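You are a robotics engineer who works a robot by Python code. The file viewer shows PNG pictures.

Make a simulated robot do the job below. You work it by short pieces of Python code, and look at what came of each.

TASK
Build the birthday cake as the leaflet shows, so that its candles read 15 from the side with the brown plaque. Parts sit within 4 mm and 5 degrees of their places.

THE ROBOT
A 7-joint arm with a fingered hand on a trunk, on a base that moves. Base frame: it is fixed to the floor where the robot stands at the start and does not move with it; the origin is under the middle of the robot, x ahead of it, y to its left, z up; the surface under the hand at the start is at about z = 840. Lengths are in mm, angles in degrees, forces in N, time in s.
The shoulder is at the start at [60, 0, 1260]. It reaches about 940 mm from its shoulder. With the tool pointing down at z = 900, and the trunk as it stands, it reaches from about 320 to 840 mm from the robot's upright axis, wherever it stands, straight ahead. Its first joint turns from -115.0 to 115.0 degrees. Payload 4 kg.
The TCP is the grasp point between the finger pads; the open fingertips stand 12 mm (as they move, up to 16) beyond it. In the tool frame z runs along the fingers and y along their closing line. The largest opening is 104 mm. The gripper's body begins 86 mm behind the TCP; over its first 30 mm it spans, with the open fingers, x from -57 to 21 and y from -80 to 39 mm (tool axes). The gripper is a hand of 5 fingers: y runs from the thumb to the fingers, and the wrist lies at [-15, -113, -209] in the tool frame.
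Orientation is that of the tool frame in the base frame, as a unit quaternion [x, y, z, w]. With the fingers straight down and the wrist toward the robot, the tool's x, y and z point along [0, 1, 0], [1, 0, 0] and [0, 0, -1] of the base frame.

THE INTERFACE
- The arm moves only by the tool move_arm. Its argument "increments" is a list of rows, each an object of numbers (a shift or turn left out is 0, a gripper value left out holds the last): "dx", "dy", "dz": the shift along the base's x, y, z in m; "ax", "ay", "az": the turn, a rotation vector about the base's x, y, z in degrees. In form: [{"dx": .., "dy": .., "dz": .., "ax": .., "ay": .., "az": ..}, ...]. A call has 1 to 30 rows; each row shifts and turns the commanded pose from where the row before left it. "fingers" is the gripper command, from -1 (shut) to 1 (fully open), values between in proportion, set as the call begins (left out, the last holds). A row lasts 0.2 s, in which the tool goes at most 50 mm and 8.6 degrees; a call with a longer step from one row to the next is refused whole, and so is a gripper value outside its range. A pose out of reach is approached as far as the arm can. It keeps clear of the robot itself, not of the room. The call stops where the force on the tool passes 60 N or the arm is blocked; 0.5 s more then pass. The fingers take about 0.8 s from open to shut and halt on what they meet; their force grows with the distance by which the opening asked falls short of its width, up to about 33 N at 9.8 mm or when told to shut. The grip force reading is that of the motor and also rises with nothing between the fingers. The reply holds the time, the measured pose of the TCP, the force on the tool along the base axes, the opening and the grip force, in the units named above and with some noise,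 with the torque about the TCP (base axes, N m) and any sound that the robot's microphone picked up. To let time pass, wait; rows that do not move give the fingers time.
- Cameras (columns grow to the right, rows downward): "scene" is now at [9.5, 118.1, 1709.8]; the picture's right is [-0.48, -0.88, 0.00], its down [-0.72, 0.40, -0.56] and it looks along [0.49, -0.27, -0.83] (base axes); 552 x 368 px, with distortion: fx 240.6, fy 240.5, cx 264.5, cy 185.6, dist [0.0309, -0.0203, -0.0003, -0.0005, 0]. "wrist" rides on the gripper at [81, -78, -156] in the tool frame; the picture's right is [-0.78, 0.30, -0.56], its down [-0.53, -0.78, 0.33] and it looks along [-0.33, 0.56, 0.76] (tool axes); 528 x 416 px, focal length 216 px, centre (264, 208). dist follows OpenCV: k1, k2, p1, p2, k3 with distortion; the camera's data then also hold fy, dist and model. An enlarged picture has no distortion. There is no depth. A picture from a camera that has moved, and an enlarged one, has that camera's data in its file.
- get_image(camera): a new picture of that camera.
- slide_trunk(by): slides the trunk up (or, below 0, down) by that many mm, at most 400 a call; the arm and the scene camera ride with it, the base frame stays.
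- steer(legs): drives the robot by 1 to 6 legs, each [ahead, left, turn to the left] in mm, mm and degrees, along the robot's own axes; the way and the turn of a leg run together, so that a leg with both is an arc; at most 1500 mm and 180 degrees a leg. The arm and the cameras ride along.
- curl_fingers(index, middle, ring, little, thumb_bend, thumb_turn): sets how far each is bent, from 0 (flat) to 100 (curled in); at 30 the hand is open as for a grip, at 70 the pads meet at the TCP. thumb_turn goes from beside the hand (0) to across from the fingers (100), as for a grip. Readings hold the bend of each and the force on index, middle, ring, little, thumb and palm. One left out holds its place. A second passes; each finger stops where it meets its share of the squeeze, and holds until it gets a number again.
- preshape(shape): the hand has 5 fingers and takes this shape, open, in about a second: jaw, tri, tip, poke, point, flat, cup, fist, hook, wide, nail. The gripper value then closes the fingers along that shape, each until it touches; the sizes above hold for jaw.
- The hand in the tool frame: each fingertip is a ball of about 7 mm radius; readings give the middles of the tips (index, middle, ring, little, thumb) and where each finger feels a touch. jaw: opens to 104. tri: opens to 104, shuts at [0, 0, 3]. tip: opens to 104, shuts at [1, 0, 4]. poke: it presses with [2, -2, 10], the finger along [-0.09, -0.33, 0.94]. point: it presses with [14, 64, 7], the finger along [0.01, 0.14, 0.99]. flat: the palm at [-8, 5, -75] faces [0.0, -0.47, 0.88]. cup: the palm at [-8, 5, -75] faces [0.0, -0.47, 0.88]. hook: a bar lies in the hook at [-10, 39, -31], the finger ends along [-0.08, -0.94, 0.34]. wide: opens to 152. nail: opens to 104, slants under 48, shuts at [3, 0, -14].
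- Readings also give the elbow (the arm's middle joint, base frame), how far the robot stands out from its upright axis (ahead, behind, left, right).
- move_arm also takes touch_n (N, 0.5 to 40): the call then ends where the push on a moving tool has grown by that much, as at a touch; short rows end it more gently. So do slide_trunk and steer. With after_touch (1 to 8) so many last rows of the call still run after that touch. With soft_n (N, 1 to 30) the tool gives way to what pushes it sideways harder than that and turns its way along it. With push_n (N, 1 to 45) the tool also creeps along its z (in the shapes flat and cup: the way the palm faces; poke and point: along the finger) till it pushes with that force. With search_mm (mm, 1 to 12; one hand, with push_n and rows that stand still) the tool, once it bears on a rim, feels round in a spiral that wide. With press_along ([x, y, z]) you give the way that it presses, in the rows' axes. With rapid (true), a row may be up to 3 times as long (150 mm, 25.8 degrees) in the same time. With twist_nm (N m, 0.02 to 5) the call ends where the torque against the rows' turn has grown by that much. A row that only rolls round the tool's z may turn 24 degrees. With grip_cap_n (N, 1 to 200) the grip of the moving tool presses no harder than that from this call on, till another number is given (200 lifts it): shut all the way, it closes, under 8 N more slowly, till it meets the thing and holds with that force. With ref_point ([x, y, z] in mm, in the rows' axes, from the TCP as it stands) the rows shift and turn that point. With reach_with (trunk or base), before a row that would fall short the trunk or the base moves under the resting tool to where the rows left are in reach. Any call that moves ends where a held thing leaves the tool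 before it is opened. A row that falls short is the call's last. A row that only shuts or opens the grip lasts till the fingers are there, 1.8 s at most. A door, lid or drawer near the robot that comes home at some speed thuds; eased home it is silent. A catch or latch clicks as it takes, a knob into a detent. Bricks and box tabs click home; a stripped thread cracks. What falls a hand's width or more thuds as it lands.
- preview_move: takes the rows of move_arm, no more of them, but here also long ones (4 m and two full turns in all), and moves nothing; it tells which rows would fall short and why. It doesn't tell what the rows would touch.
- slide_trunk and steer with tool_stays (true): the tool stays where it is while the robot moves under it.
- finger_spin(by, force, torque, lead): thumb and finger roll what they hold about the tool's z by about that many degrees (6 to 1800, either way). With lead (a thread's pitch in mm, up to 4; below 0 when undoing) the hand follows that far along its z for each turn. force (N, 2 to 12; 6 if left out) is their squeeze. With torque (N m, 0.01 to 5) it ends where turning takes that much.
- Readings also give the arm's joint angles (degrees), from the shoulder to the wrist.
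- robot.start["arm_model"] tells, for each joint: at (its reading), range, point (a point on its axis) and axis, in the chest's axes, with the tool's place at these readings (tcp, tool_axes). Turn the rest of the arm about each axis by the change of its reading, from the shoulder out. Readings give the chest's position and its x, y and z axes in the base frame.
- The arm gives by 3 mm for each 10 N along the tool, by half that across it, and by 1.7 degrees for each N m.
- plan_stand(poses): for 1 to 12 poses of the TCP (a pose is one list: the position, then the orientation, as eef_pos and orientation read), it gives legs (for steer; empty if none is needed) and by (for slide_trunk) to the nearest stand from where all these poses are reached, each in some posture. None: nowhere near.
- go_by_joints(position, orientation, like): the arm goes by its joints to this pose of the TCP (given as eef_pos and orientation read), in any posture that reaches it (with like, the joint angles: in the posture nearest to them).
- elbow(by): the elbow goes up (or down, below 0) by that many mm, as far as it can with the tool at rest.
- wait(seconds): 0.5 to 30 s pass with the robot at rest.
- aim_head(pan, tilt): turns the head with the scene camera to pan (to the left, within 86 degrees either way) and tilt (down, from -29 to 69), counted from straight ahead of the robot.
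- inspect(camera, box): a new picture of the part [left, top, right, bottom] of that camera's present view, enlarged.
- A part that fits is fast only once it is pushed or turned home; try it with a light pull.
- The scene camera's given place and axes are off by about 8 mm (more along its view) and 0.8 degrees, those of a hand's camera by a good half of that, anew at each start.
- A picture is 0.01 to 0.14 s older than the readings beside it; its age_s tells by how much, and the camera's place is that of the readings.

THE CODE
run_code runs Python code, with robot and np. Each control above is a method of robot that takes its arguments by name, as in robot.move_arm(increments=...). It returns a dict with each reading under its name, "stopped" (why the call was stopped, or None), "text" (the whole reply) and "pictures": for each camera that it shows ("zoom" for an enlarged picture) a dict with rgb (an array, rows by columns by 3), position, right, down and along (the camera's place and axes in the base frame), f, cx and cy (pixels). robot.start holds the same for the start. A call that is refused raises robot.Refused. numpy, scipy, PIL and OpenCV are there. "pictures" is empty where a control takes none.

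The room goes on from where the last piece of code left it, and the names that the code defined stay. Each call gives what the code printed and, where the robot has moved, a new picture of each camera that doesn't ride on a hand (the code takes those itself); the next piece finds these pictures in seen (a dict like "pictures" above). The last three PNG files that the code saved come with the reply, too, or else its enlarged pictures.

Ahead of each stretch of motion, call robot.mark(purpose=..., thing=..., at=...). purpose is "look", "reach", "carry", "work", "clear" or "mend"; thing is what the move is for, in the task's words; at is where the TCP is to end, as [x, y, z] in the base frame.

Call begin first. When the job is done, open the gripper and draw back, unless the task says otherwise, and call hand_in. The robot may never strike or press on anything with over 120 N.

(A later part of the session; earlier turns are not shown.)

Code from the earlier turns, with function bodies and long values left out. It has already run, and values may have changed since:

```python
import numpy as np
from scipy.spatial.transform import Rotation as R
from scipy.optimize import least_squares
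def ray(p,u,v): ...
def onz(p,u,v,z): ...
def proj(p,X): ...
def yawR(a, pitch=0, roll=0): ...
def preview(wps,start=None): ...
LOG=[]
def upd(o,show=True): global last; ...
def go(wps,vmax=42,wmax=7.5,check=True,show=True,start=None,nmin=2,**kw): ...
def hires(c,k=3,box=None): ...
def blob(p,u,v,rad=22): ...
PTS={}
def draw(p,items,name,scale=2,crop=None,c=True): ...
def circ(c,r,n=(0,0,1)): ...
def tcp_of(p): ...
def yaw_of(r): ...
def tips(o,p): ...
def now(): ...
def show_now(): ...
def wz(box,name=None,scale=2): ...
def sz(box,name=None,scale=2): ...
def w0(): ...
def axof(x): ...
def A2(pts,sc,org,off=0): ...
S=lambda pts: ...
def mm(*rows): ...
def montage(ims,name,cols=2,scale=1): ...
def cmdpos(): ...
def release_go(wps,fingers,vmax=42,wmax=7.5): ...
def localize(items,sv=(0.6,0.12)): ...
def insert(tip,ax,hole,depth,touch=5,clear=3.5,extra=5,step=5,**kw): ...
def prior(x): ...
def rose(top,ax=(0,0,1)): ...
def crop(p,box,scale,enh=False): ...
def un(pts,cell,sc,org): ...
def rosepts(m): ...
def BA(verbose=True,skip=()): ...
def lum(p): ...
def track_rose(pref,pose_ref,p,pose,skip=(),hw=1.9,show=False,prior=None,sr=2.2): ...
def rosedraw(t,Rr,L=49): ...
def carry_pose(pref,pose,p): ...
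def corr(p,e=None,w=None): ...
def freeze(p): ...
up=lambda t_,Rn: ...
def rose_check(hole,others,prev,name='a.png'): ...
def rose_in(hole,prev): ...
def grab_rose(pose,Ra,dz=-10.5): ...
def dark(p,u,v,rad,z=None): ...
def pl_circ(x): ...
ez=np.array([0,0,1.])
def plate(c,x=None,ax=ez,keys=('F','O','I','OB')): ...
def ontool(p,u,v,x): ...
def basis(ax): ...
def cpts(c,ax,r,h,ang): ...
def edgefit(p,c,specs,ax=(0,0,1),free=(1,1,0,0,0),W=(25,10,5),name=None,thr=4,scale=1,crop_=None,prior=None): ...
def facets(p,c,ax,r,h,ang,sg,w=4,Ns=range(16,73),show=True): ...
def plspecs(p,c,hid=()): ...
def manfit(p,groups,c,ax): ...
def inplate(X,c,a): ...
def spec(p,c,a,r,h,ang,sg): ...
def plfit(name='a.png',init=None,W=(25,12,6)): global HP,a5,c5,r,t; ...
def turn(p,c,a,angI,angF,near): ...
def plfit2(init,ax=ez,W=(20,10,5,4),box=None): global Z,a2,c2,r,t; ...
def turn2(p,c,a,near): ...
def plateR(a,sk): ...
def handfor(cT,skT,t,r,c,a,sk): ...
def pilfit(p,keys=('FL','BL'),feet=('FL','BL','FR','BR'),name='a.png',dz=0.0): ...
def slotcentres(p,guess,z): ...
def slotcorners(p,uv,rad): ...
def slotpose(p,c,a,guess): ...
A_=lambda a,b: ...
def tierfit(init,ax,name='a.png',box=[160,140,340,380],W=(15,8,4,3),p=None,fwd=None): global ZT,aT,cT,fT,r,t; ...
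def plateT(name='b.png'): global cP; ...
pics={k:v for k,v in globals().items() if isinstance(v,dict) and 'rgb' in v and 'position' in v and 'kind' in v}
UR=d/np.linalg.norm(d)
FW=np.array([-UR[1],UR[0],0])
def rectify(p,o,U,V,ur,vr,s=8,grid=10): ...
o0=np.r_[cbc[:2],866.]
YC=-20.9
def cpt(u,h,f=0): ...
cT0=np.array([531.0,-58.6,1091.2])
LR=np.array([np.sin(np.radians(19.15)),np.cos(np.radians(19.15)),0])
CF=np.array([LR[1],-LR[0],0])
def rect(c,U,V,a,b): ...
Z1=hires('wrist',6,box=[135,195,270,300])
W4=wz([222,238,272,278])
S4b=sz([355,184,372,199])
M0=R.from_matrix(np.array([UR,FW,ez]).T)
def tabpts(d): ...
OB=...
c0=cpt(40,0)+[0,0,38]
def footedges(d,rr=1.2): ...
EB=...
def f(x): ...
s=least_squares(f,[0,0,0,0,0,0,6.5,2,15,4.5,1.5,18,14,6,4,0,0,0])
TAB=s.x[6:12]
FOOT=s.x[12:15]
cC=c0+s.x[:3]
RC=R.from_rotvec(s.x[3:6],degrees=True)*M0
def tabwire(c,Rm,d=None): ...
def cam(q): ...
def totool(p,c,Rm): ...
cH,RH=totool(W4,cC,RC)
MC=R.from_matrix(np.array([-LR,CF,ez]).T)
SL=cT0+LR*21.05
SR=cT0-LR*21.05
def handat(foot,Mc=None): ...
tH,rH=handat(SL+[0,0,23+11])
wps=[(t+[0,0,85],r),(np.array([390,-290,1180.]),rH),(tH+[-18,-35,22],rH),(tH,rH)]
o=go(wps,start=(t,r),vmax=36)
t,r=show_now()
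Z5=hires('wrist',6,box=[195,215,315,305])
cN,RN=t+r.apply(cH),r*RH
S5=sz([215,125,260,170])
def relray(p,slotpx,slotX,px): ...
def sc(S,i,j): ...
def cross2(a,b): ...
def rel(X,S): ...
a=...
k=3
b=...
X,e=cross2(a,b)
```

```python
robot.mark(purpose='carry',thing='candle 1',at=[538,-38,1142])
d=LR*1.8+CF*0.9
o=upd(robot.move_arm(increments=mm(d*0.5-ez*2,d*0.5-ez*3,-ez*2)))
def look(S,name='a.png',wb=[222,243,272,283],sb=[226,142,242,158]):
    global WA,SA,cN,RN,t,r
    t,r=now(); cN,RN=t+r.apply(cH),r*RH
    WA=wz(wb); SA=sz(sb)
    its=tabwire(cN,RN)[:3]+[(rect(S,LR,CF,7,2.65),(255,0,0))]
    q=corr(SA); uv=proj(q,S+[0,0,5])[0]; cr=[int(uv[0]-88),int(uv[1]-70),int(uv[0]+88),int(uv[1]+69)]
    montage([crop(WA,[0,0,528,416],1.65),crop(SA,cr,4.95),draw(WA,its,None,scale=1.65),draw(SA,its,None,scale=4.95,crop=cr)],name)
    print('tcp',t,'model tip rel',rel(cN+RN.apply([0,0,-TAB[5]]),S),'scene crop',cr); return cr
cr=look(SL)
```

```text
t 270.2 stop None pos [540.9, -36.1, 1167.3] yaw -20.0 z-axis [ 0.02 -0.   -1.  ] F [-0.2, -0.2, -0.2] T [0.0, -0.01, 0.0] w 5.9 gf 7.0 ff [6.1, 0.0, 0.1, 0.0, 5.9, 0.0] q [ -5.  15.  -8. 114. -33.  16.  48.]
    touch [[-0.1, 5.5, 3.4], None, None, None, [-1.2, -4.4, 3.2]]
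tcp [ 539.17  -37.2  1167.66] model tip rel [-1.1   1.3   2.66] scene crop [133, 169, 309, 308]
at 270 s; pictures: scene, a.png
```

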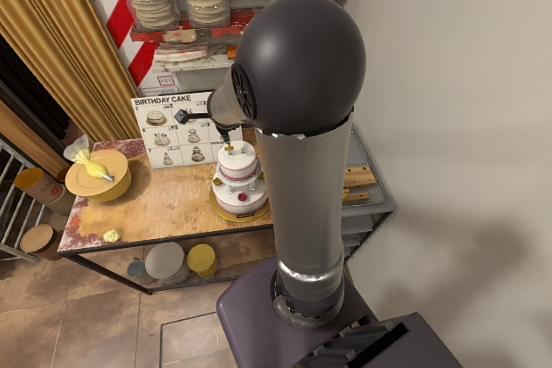

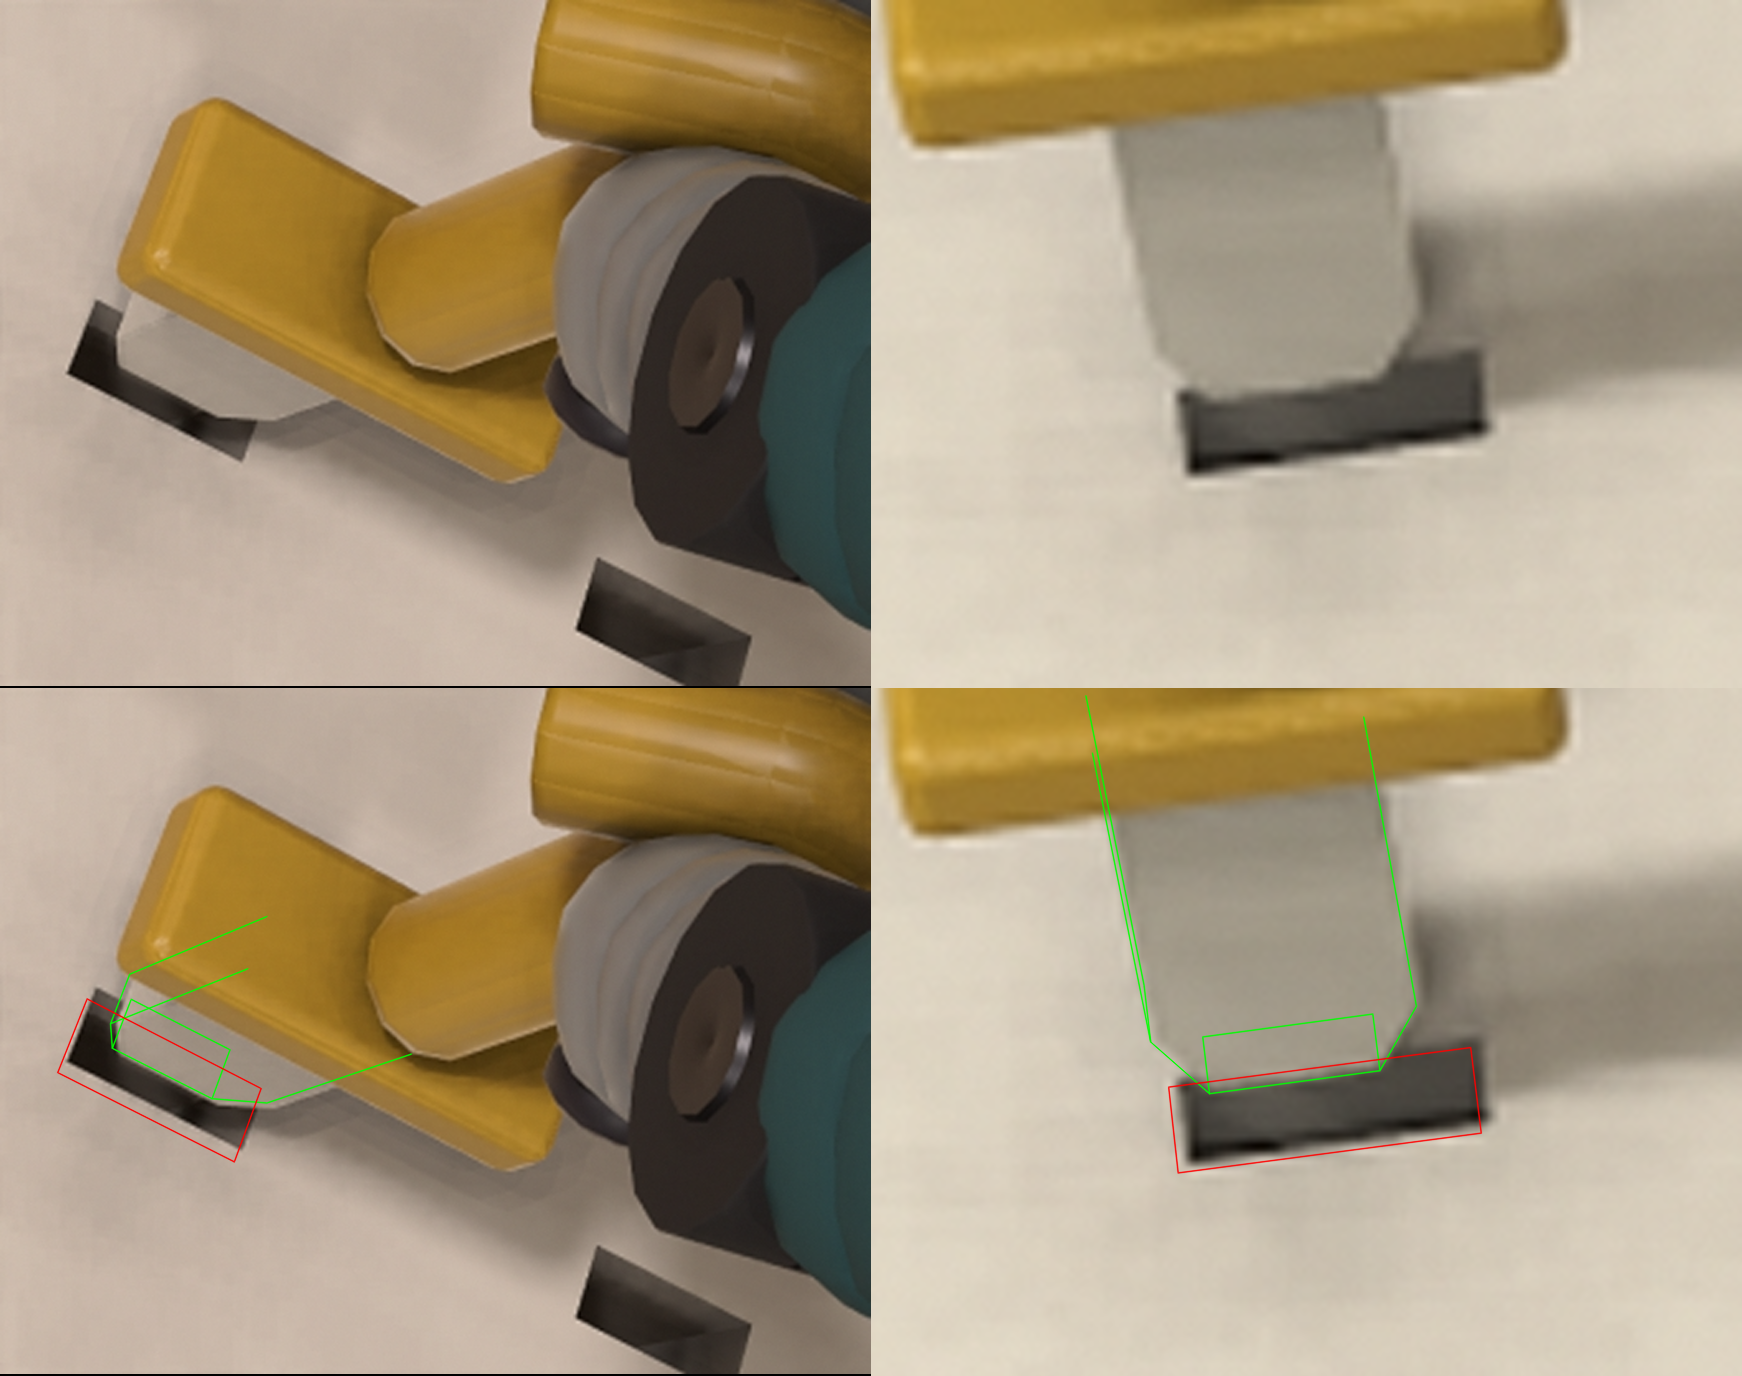

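```python
def scpx(P,cr): return (np.array(P,float)-[871,0])/4.95+cr[:2]
a=relray(WA,np.array([(96,299),(67,372),(243,462),(598,558),(752,636),(577,629)])/1.65,[sc(SL,-1,1),sc(SL,-1,-1),sc(SL,1,-1),sc(SR,-1,1),sc(SR,1,1),sc(SR,-1,-1)],np.array([(119+219)/2,(364+415)/2])/1.65)
b=relray(SA,scpx([(1178,390),(1480,350),(1489,432),(1187,474)],cr),[sc(SL,i,j) for i,j in((-1,1),(1,1),(1,-1),(-1,-1))],scpx([(1213+1383)/2,(402+379)/2],cr))
X,e=cross2(a,b); print('shifts',a[2],b[2],'tip centre rel',rel(X,SL)+[0,TAB[4],0],'gap',e)
print(cmdpos(),t)
```

```text
shifts [-0.91  0.55  0.  ] [-0.36  0.62  0.  ] tip centre rel [-1.3  -0.25  3.98] gap 0.04222353791227708
[ 538.85  -35.56 1168.41] [ 539.17  -37.2  1167.66]
at 270 s; pictures: scene
```

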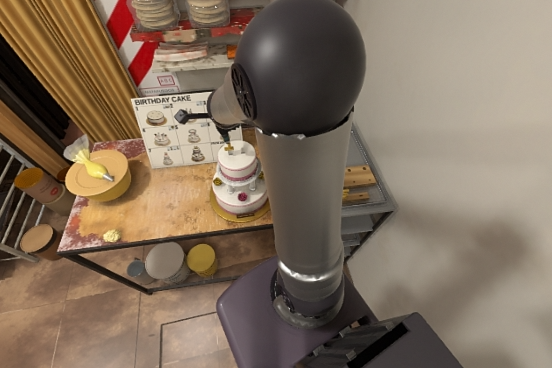

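```python
rows=mm(-LR*0.6-ez*1.5,-LR*0.4-ez*1.5,-ez*2,-ez*3,-ez*4,-ez*4,-ez*4,-ez*3,-ez*2,-ez*1.5,-ez*1.5,-ez*1,-ez*1)
o=upd(robot.move_arm(increments=rows,touch_n=2.5))
cr=look(SL,sb=[226,142,242,158]); print('foot rel',rel(cN,SL))
S6=sz([215,125,260,170],'b.png',2.5)
```

```text
t 273.4 stop stopped in row 13: the force on the tool changed by as much as was asked; the commanded pose now lies on the row's line, as far along as the tool got pos [539.8, -35.6, 1141.4] yaw -20.0 z-axis [ 0.02 -0.   -1.  ] F [-0.5, -0.2, 0.6] T [0.01, -0.02, 0.02] w 5.9 gf 6.4 ff [6.2, 0.0, 0.0, 0.0, 6.1, 0.1] q [ -9.  19. -13. 116. -38.  11.  53.]
    touch [[0.0, 5.8, 2.7], None, None, None, [-0.7, -3.7, 1.8]]
tcp [ 538.09  -36.7  1140.77] model tip rel [ -1.2    0.19 -24.24] scene crop [133, 169, 309, 308]
foot rel [-1.22  0.2  -0.82]
at 273 s; pictures: scene, a.png, b.png
```

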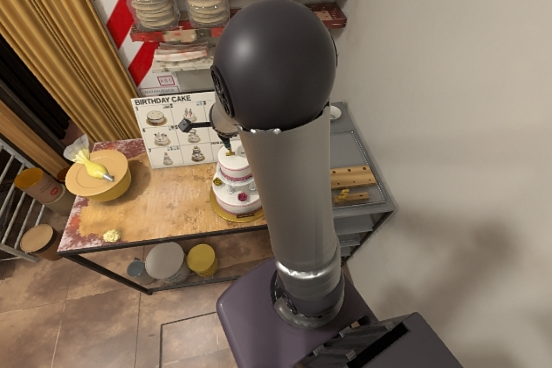

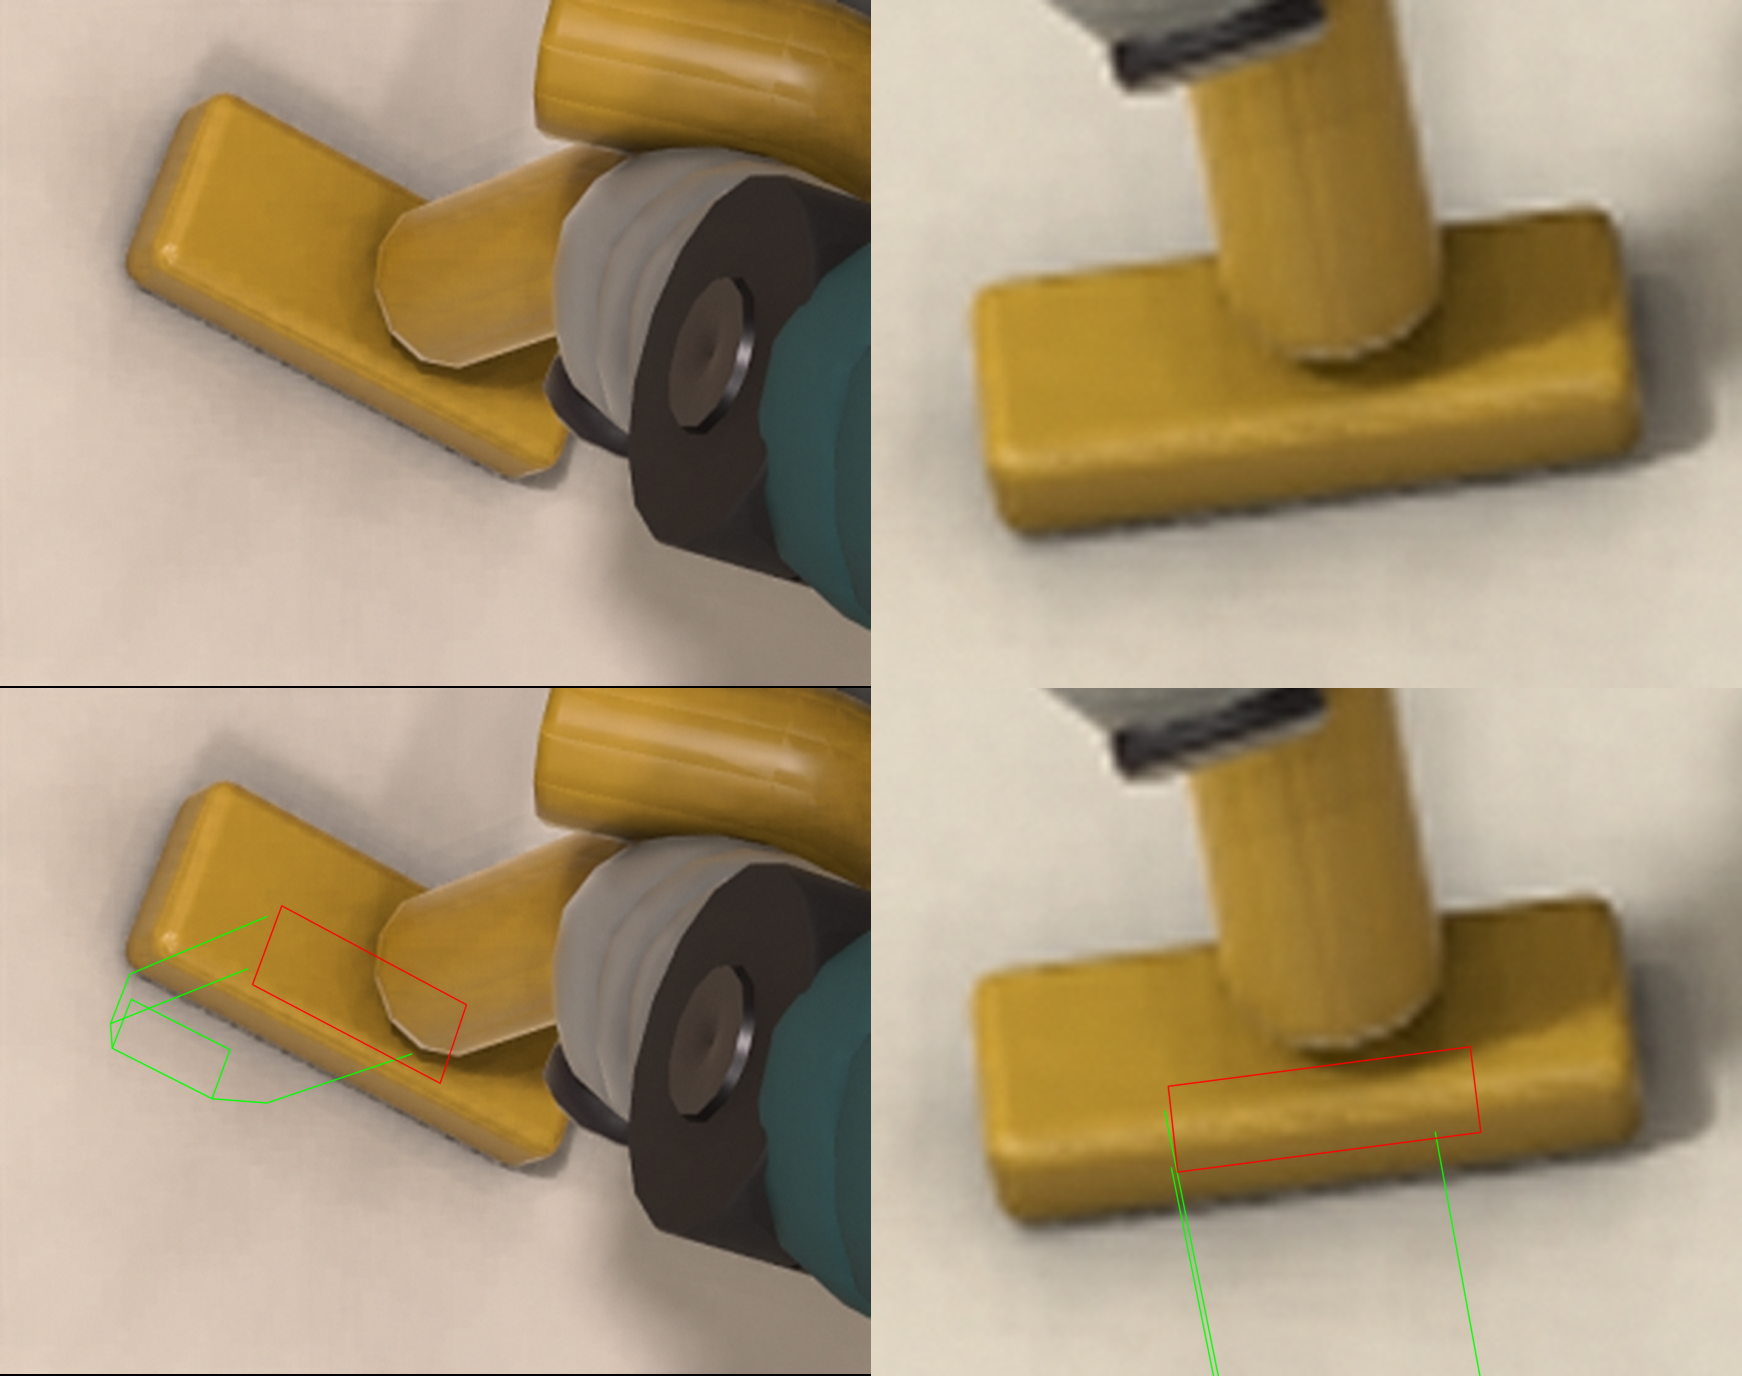

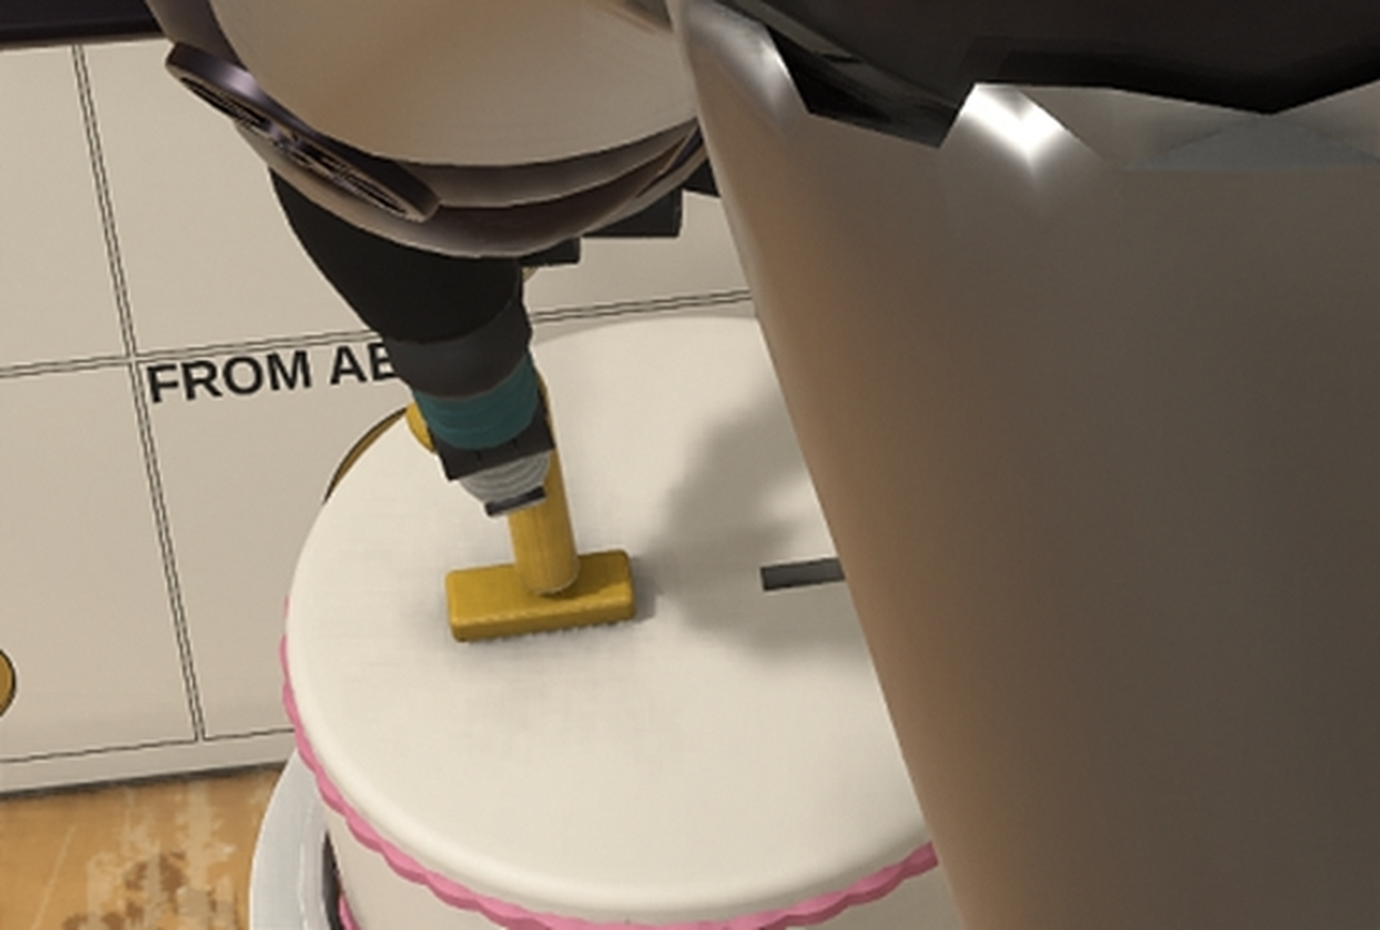

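```python
robot.mark(purpose='clear',thing='candle 1',at=[538,-37,1195])
o=upd(robot.move_arm(increments=[dict()],fingers=-0.3))
print(o['fingertips'])
T5=cpt(-40.5,55+3.2,0); hov=T5+[0,0,48]
t,r=now()
wps=[(t+[0,0,58],r),(np.array([470,-160,1190.]),yawR(YC)),(hov+[25,40,55],yawR(YC)),(hov,yawR(YC))]
if o['gripper_width']>28:
    robot.mark(purpose='reach',thing='candle 5',at=[float(x) for x in hov.round()])
    o=go(wps,start=(t,r),vmax=40)
    if not o['stopped']:
        o=upd(robot.preshape(shape='tri')); print(o['fingertips'])
        t,r=show_now()
        H5=hires('wrist',4,box=[150,110,400,330])
        its=[(PTS[k],) for k in('h1','h2','h3','k1','k2','k3','wick5')]+[(np.array([PTS[k] for k in('cbA','cbB','cbD','cbC','cbA')]),),(np.array([cpt(-27.5,55),cpt(-50.5,55),cpt(-51,37)]),(255,0,0))]
        draw(H5,its,'a.png',scale=1.5)
        S7=sz([215,125,260,170],'b.png',2.5)
```

```text
t 274.9 stop None pos [538.5, -37.2, 1140.8] yaw -20.0 z-axis [ 0.02 -0.   -1.  ] F [0.1, -0.7, 0.9] T [0.05, -0.03, 0.0] w 37.4 gf 0.0 ff [0.1, 0.1, 0.0, 0.0, 0.1, 0.1] q [ -9.  19. -13. 116. -38.  11.  53.]
[[-0.1, 25.6, 3.4], [-7.9, -4.2, -47.9], [-24.8, -6.6, -55.7], [-36.3, -9.2, -62.3], [-0.3, -25.7, 2.6]]
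t 279.4 stop None pos [300.6, -394.4, 976.2] yaw -21.0 z-axis [-0.  0. -1.] F [0.2, 0.7, -0.3] T [0.0, -0.02, -0.01] w 37.4 gf 0.1 ff [0.0, 0.1, 0.1, 0.0, 0.0, 0.1] q [103.  54.  39. 111.  24.   2. -85.]
t 280.3 stop None pos [300.7, -394.3, 976.2] yaw -21.0 z-axis [-0. -0. -1.] F [-1.0, 0.6, 0.2] T [-0.03, -0.03, 0.0] w 96.9 gf 0.1 ff [0.1, 0.0, 0.0, 0.0, 0.1, 0.0] q [103.  54.  39. 111.  24.   2. -85.]
[[7.8, 58.6, 2.4], [-9.5, 53.9, 4.3], [-24.5, -6.7, -55.4], [-36.3, -9.2, -62.3], [-0.5, -58.8, 2.5]]
now [ 300.46 -396.22  975.  ] yaw -20.92 tilt [-0.1  -0.15]
at 280 s; pictures: scene, a.png, b.png
```

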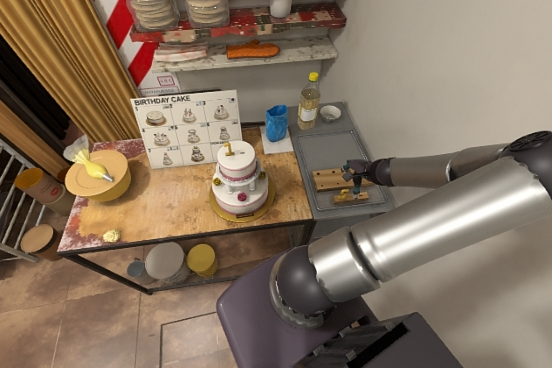

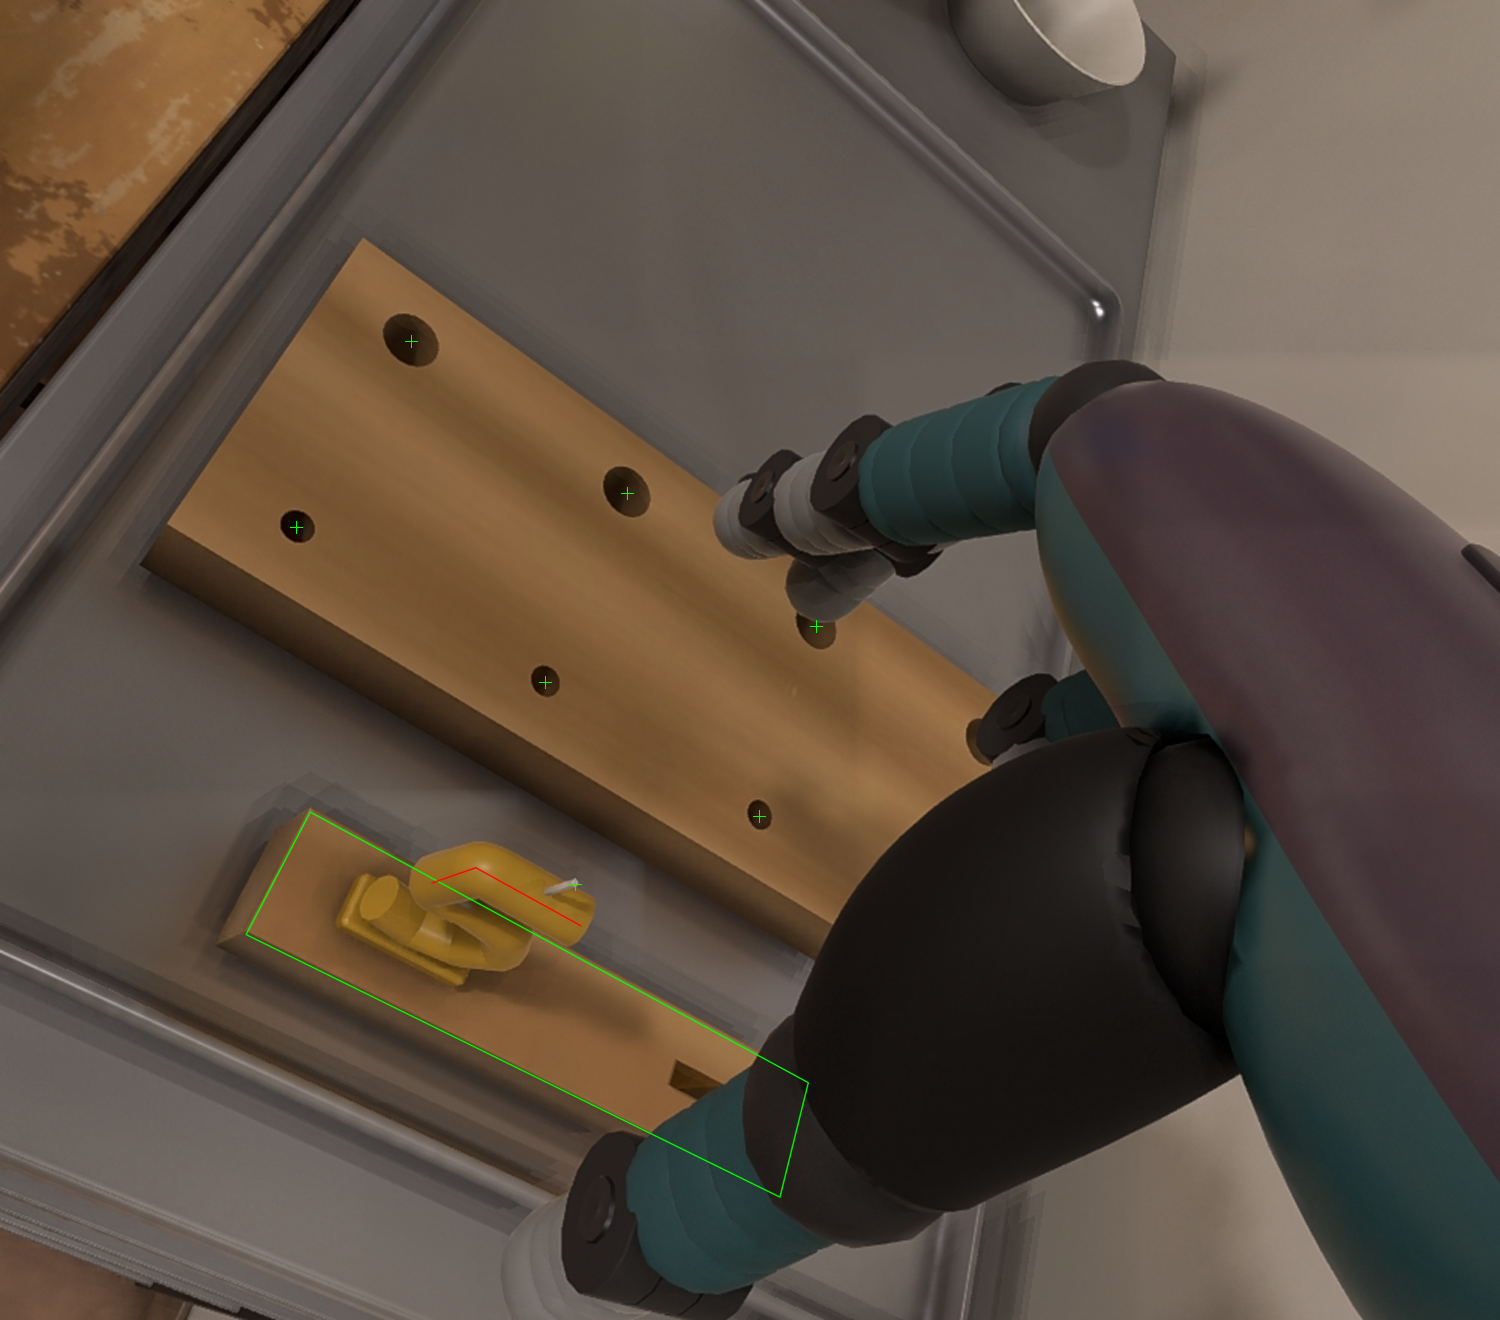

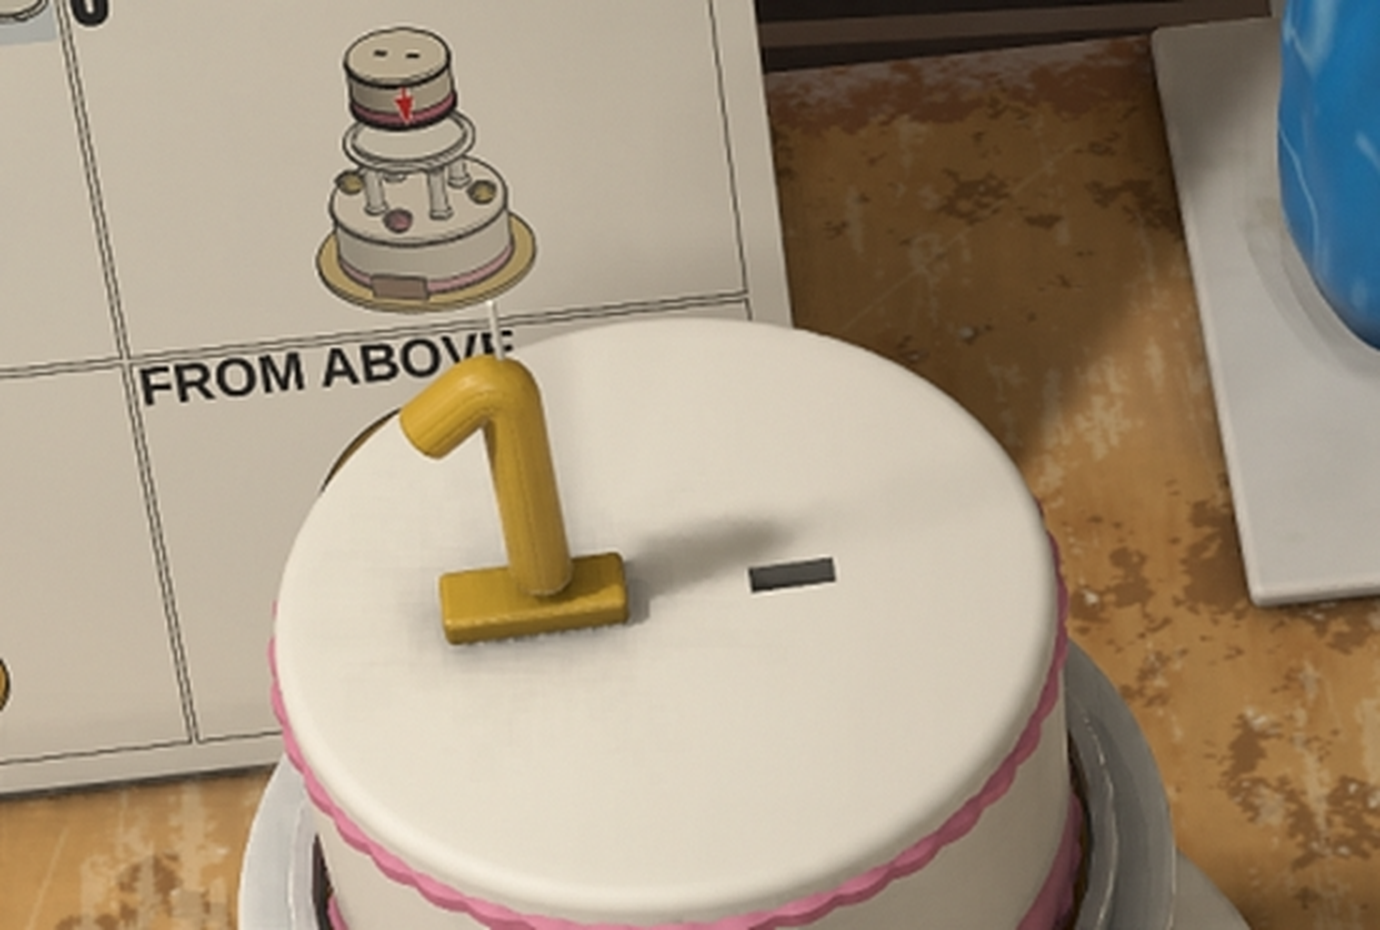

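```python
NW=np.array([-0.360,-0.933,0])
for o_ in LOG[-14:]: print(o_['time'],o_['eef_pos'],o_['elbow'],'wall gap %.0f'%(476-NW@o_['elbow']),np.round(o_['joint angles']))
print('min gap ever',min((476-NW@o_['elbow'],o_['time']) for o_ in LOG if 'elbow' in o_))
q=corr(H5); obs=[]
for k,rr in(('h1',14),('h2',14),('k1',22),('k2',20)):
    uv=proj(q,PTS[k])[0]; c,_=blob(H5,*uv,rr+8); obs.append((H5,(PTS[k],*c)))
localize(obs)
def tube(a,b,rr,p):
    q=corr(p); d=b-a; out=[]
    for sg in(1,-1):
        L=[]
        for X in(a,b):
            n=np.cross(d,X-q['position']); n/=np.linalg.norm(n); L.append(X+sg*rr*n)
        out.append((np.array(L),))
    return out
ims=[]
W5=wz([200,235,260,282])
for p,s_ in((W5,1.6),(Z1,1.8),(pics['sr'],4),(pics['z2b'],3)):
    its=tube(cpt(-27.5,55),cpt(-50.5,55),5,p)+[(PTS['wick5'],),(circ(cpt(-27.5,55),5,UR),(255,0,0))]
    uv=proj(corr(p),cpt(-40,45))[0]; w,h=430/s_,340/s_
    ims.append(draw(p,its,None,scale=s_,crop=[max(0,uv[0]-w),max(0,uv[1]-h),uv[0]+w,uv[1]+h]))
montage(ims,'a.png')
```

```text
248.4 [533.2, -53.2, 1077.9] [199.7, -120.0, 1559.5] wall gap 436 [ 40.  32.  37. 120.  63. -16. -73.]
250.7 [533.0, -53.7, 1077.6] [201.7, -118.5, 1558.7] wall gap 438 [ 40.  31.  37. 120.  64. -15. -74.]
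256.4 [274.6, -465.9, 972.1] [57.1, -278.7, 1471.3] wall gap 237 [  91.   52.   18.   98.   55.   21. -111.]
257.3 [274.5, -465.9, 971.8] [57.4, -276.9, 1472.7] wall gap 238 [  91.   52.   18.   98.   55.   21. -111.]
259.2 [271.9, -466.7, 920.1] [28.7, -306.3, 1426.7] wall gap 201 [  96.   62.   24.   96.   57.   15. -120.]
260.2 [273.4, -466.7, 918.0] [31.9, -309.6, 1426.2] wall gap 199 [  96.   62.   25.   96.   57.   14. -120.]
261.9 [273.4, -466.7, 917.9] [26.1, -309.5, 1422.7] wall gap 197 [  96.   62.   25.   96.   57.   14. -120.]
263.7 [275.4, -466.8, 955.8] [44.7, -284.3, 1456.5] wall gap 227 [  93.   55.   21.   98.   57.   18. -116.]
269.1 [537.9, -38.7, 1174.3] [143.6, 5.4, 1599.5] wall gap 533 [ -4.  14.  -7. 114. -32.  17.  46.]
270.2 [540.9, -36.1, 1167.3] [151.0, 7.2, 1597.5] wall gap 537 [ -5.  15.  -8. 114. -33.  16.  48.]
273.4 [539.8, -35.6, 1141.4] [166.3, 19.1, 1591.1] wall gap 554 [ -9.  19. -13. 116. -38.  11.  53.]
274.9 [538.5, -37.2, 1140.8] [166.3, 19.1, 1591.1] wall gap 554 [ -9.  19. -13. 116. -38.  11.  53.]
279.4 [300.6, -394.4, 976.2] [-2.9, -277.5, 1466.8] wall gap 216 [103.  54.  39. 111.  24.   2. -85.]
280.3 [300.7, -394.3, 976.2] [-2.9, -277.5, 1466.8] wall gap 216 [103.  54.  39. 111.  24.   2. -85.]
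min gap ever (np.float64(196.6325), 261.9)
view [-0.2   0.16 -0.41 -0.03  0.04  0.06] before [0.35 0.25 0.2  0.38] after [0.15 0.1  0.06 0.12]
at 280 s; pictures: a.png
```

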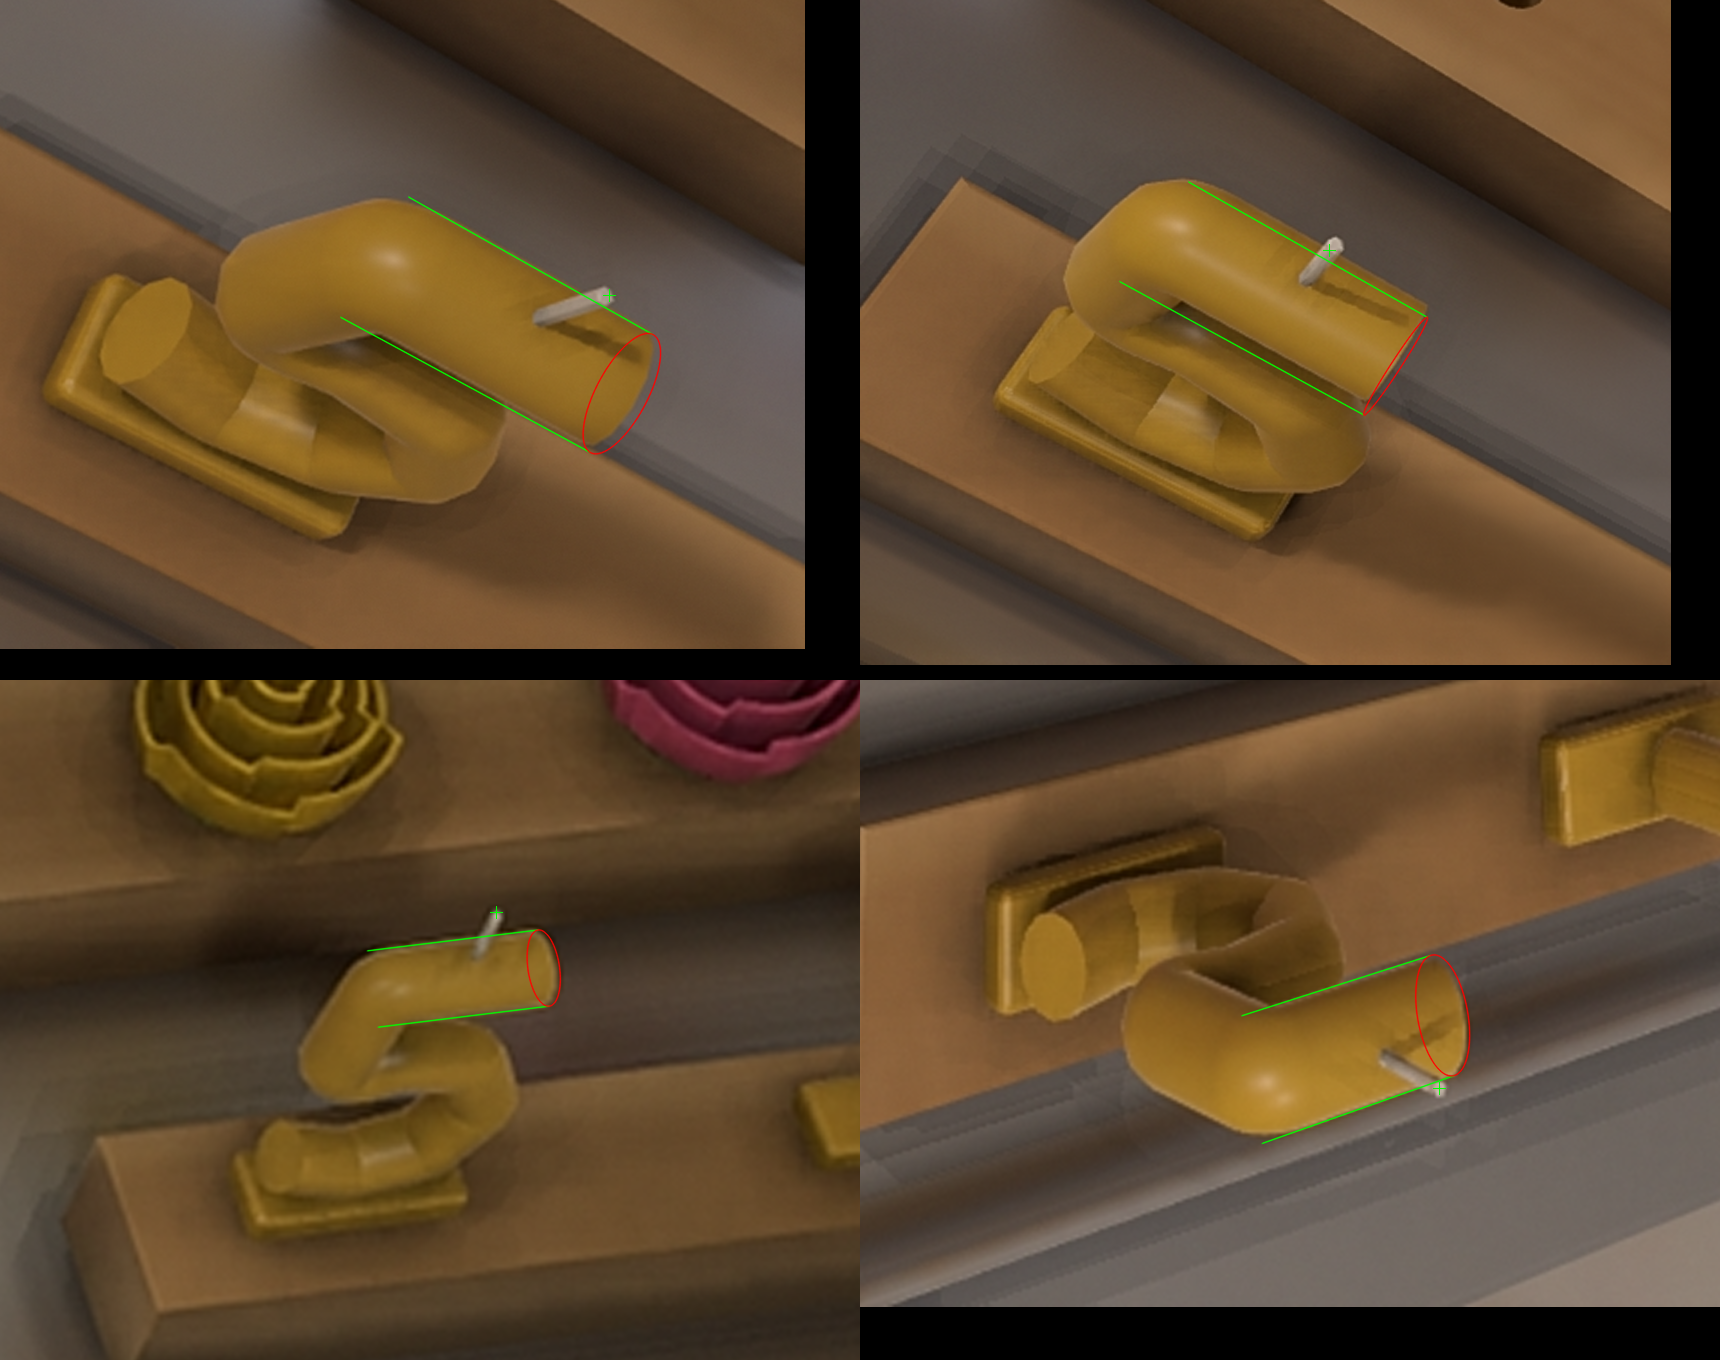

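```python
T5=cpt(-39.8,57.3,0.1)
t,r=now(); print(t,cmdpos())
robot.mark(purpose='reach',thing='candle 5',at=[float(x) for x in T5.round()])
o=go([(T5+[0,0,20],yawR(YC)),(T5,yawR(YC))],start=(t,r),vmax=13,fingers=-0.52)
print(o['fingertips'],o['elbow']); t,r=show_now(); print('in block frame',(t-o0)@UR,(t-o0)@FW,t[2]-866)
H6=hires('wrist',4,box=[150,110,400,330])
q=corr(H6); obs=[]
for k,rr in(('h1',16),('h2',16),('k1',25),('k2',23)):
    uv=proj(q,PTS[k])[0]
    try: c,_=blob(H6,*uv,rr+8); obs.append((H6,(PTS[k],*c))); print(k,onz(q,*c,867.8)-PTS[k])
    except Exception as e: print(k,e)
its=tube(cpt(-28,55),cpt(-49,55),5,H6)+[(PTS[k],) for k in('h1','h2','h3','k1','k2','k3','wick5')]+tips(o,H6)
draw(H6,its,'a.png',scale=1.6)
```

```text
[ 300.46 -396.22  975.  ] [ 301.6  -393.39  973.67]
t 282.2 stop None pos [301.4, -392.3, 922.4] yaw -21.0 z-axis [-0. -0. -1.] F [-0.2, 0.9, -0.2] T [0.04, -0.01, 0.0] w 27.7 gf 4.8 ff [0.0, 0.1, 0.0, 0.0, 0.1, 0.0] q [103.  64.  39. 109.  20.  -3. -88.]
[[9.0, 20.1, 4.4], [-9.4, 19.5, 3.4], [-25.5, -7.5, -56.0], [-35.7, -7.7, -62.9], [-0.5, -19.6, 1.4]] [-12.8, -305.0, 1410.4]
now [ 300.8  -392.62  922.18] yaw -21.03 tilt [-0.05 -0.01]
in block frame -41.52992698272568 -0.8129559875146322 56.17535301684279
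h1 [ 0.76  0.53 -0.03]
h2 [ 0.09 -3.77  0.  ]
k1 [ 0.85  0.55 -0.03]
k2 [ 0.62  0.46 -0.03]
at 282 s; pictures: scene, a.png
```

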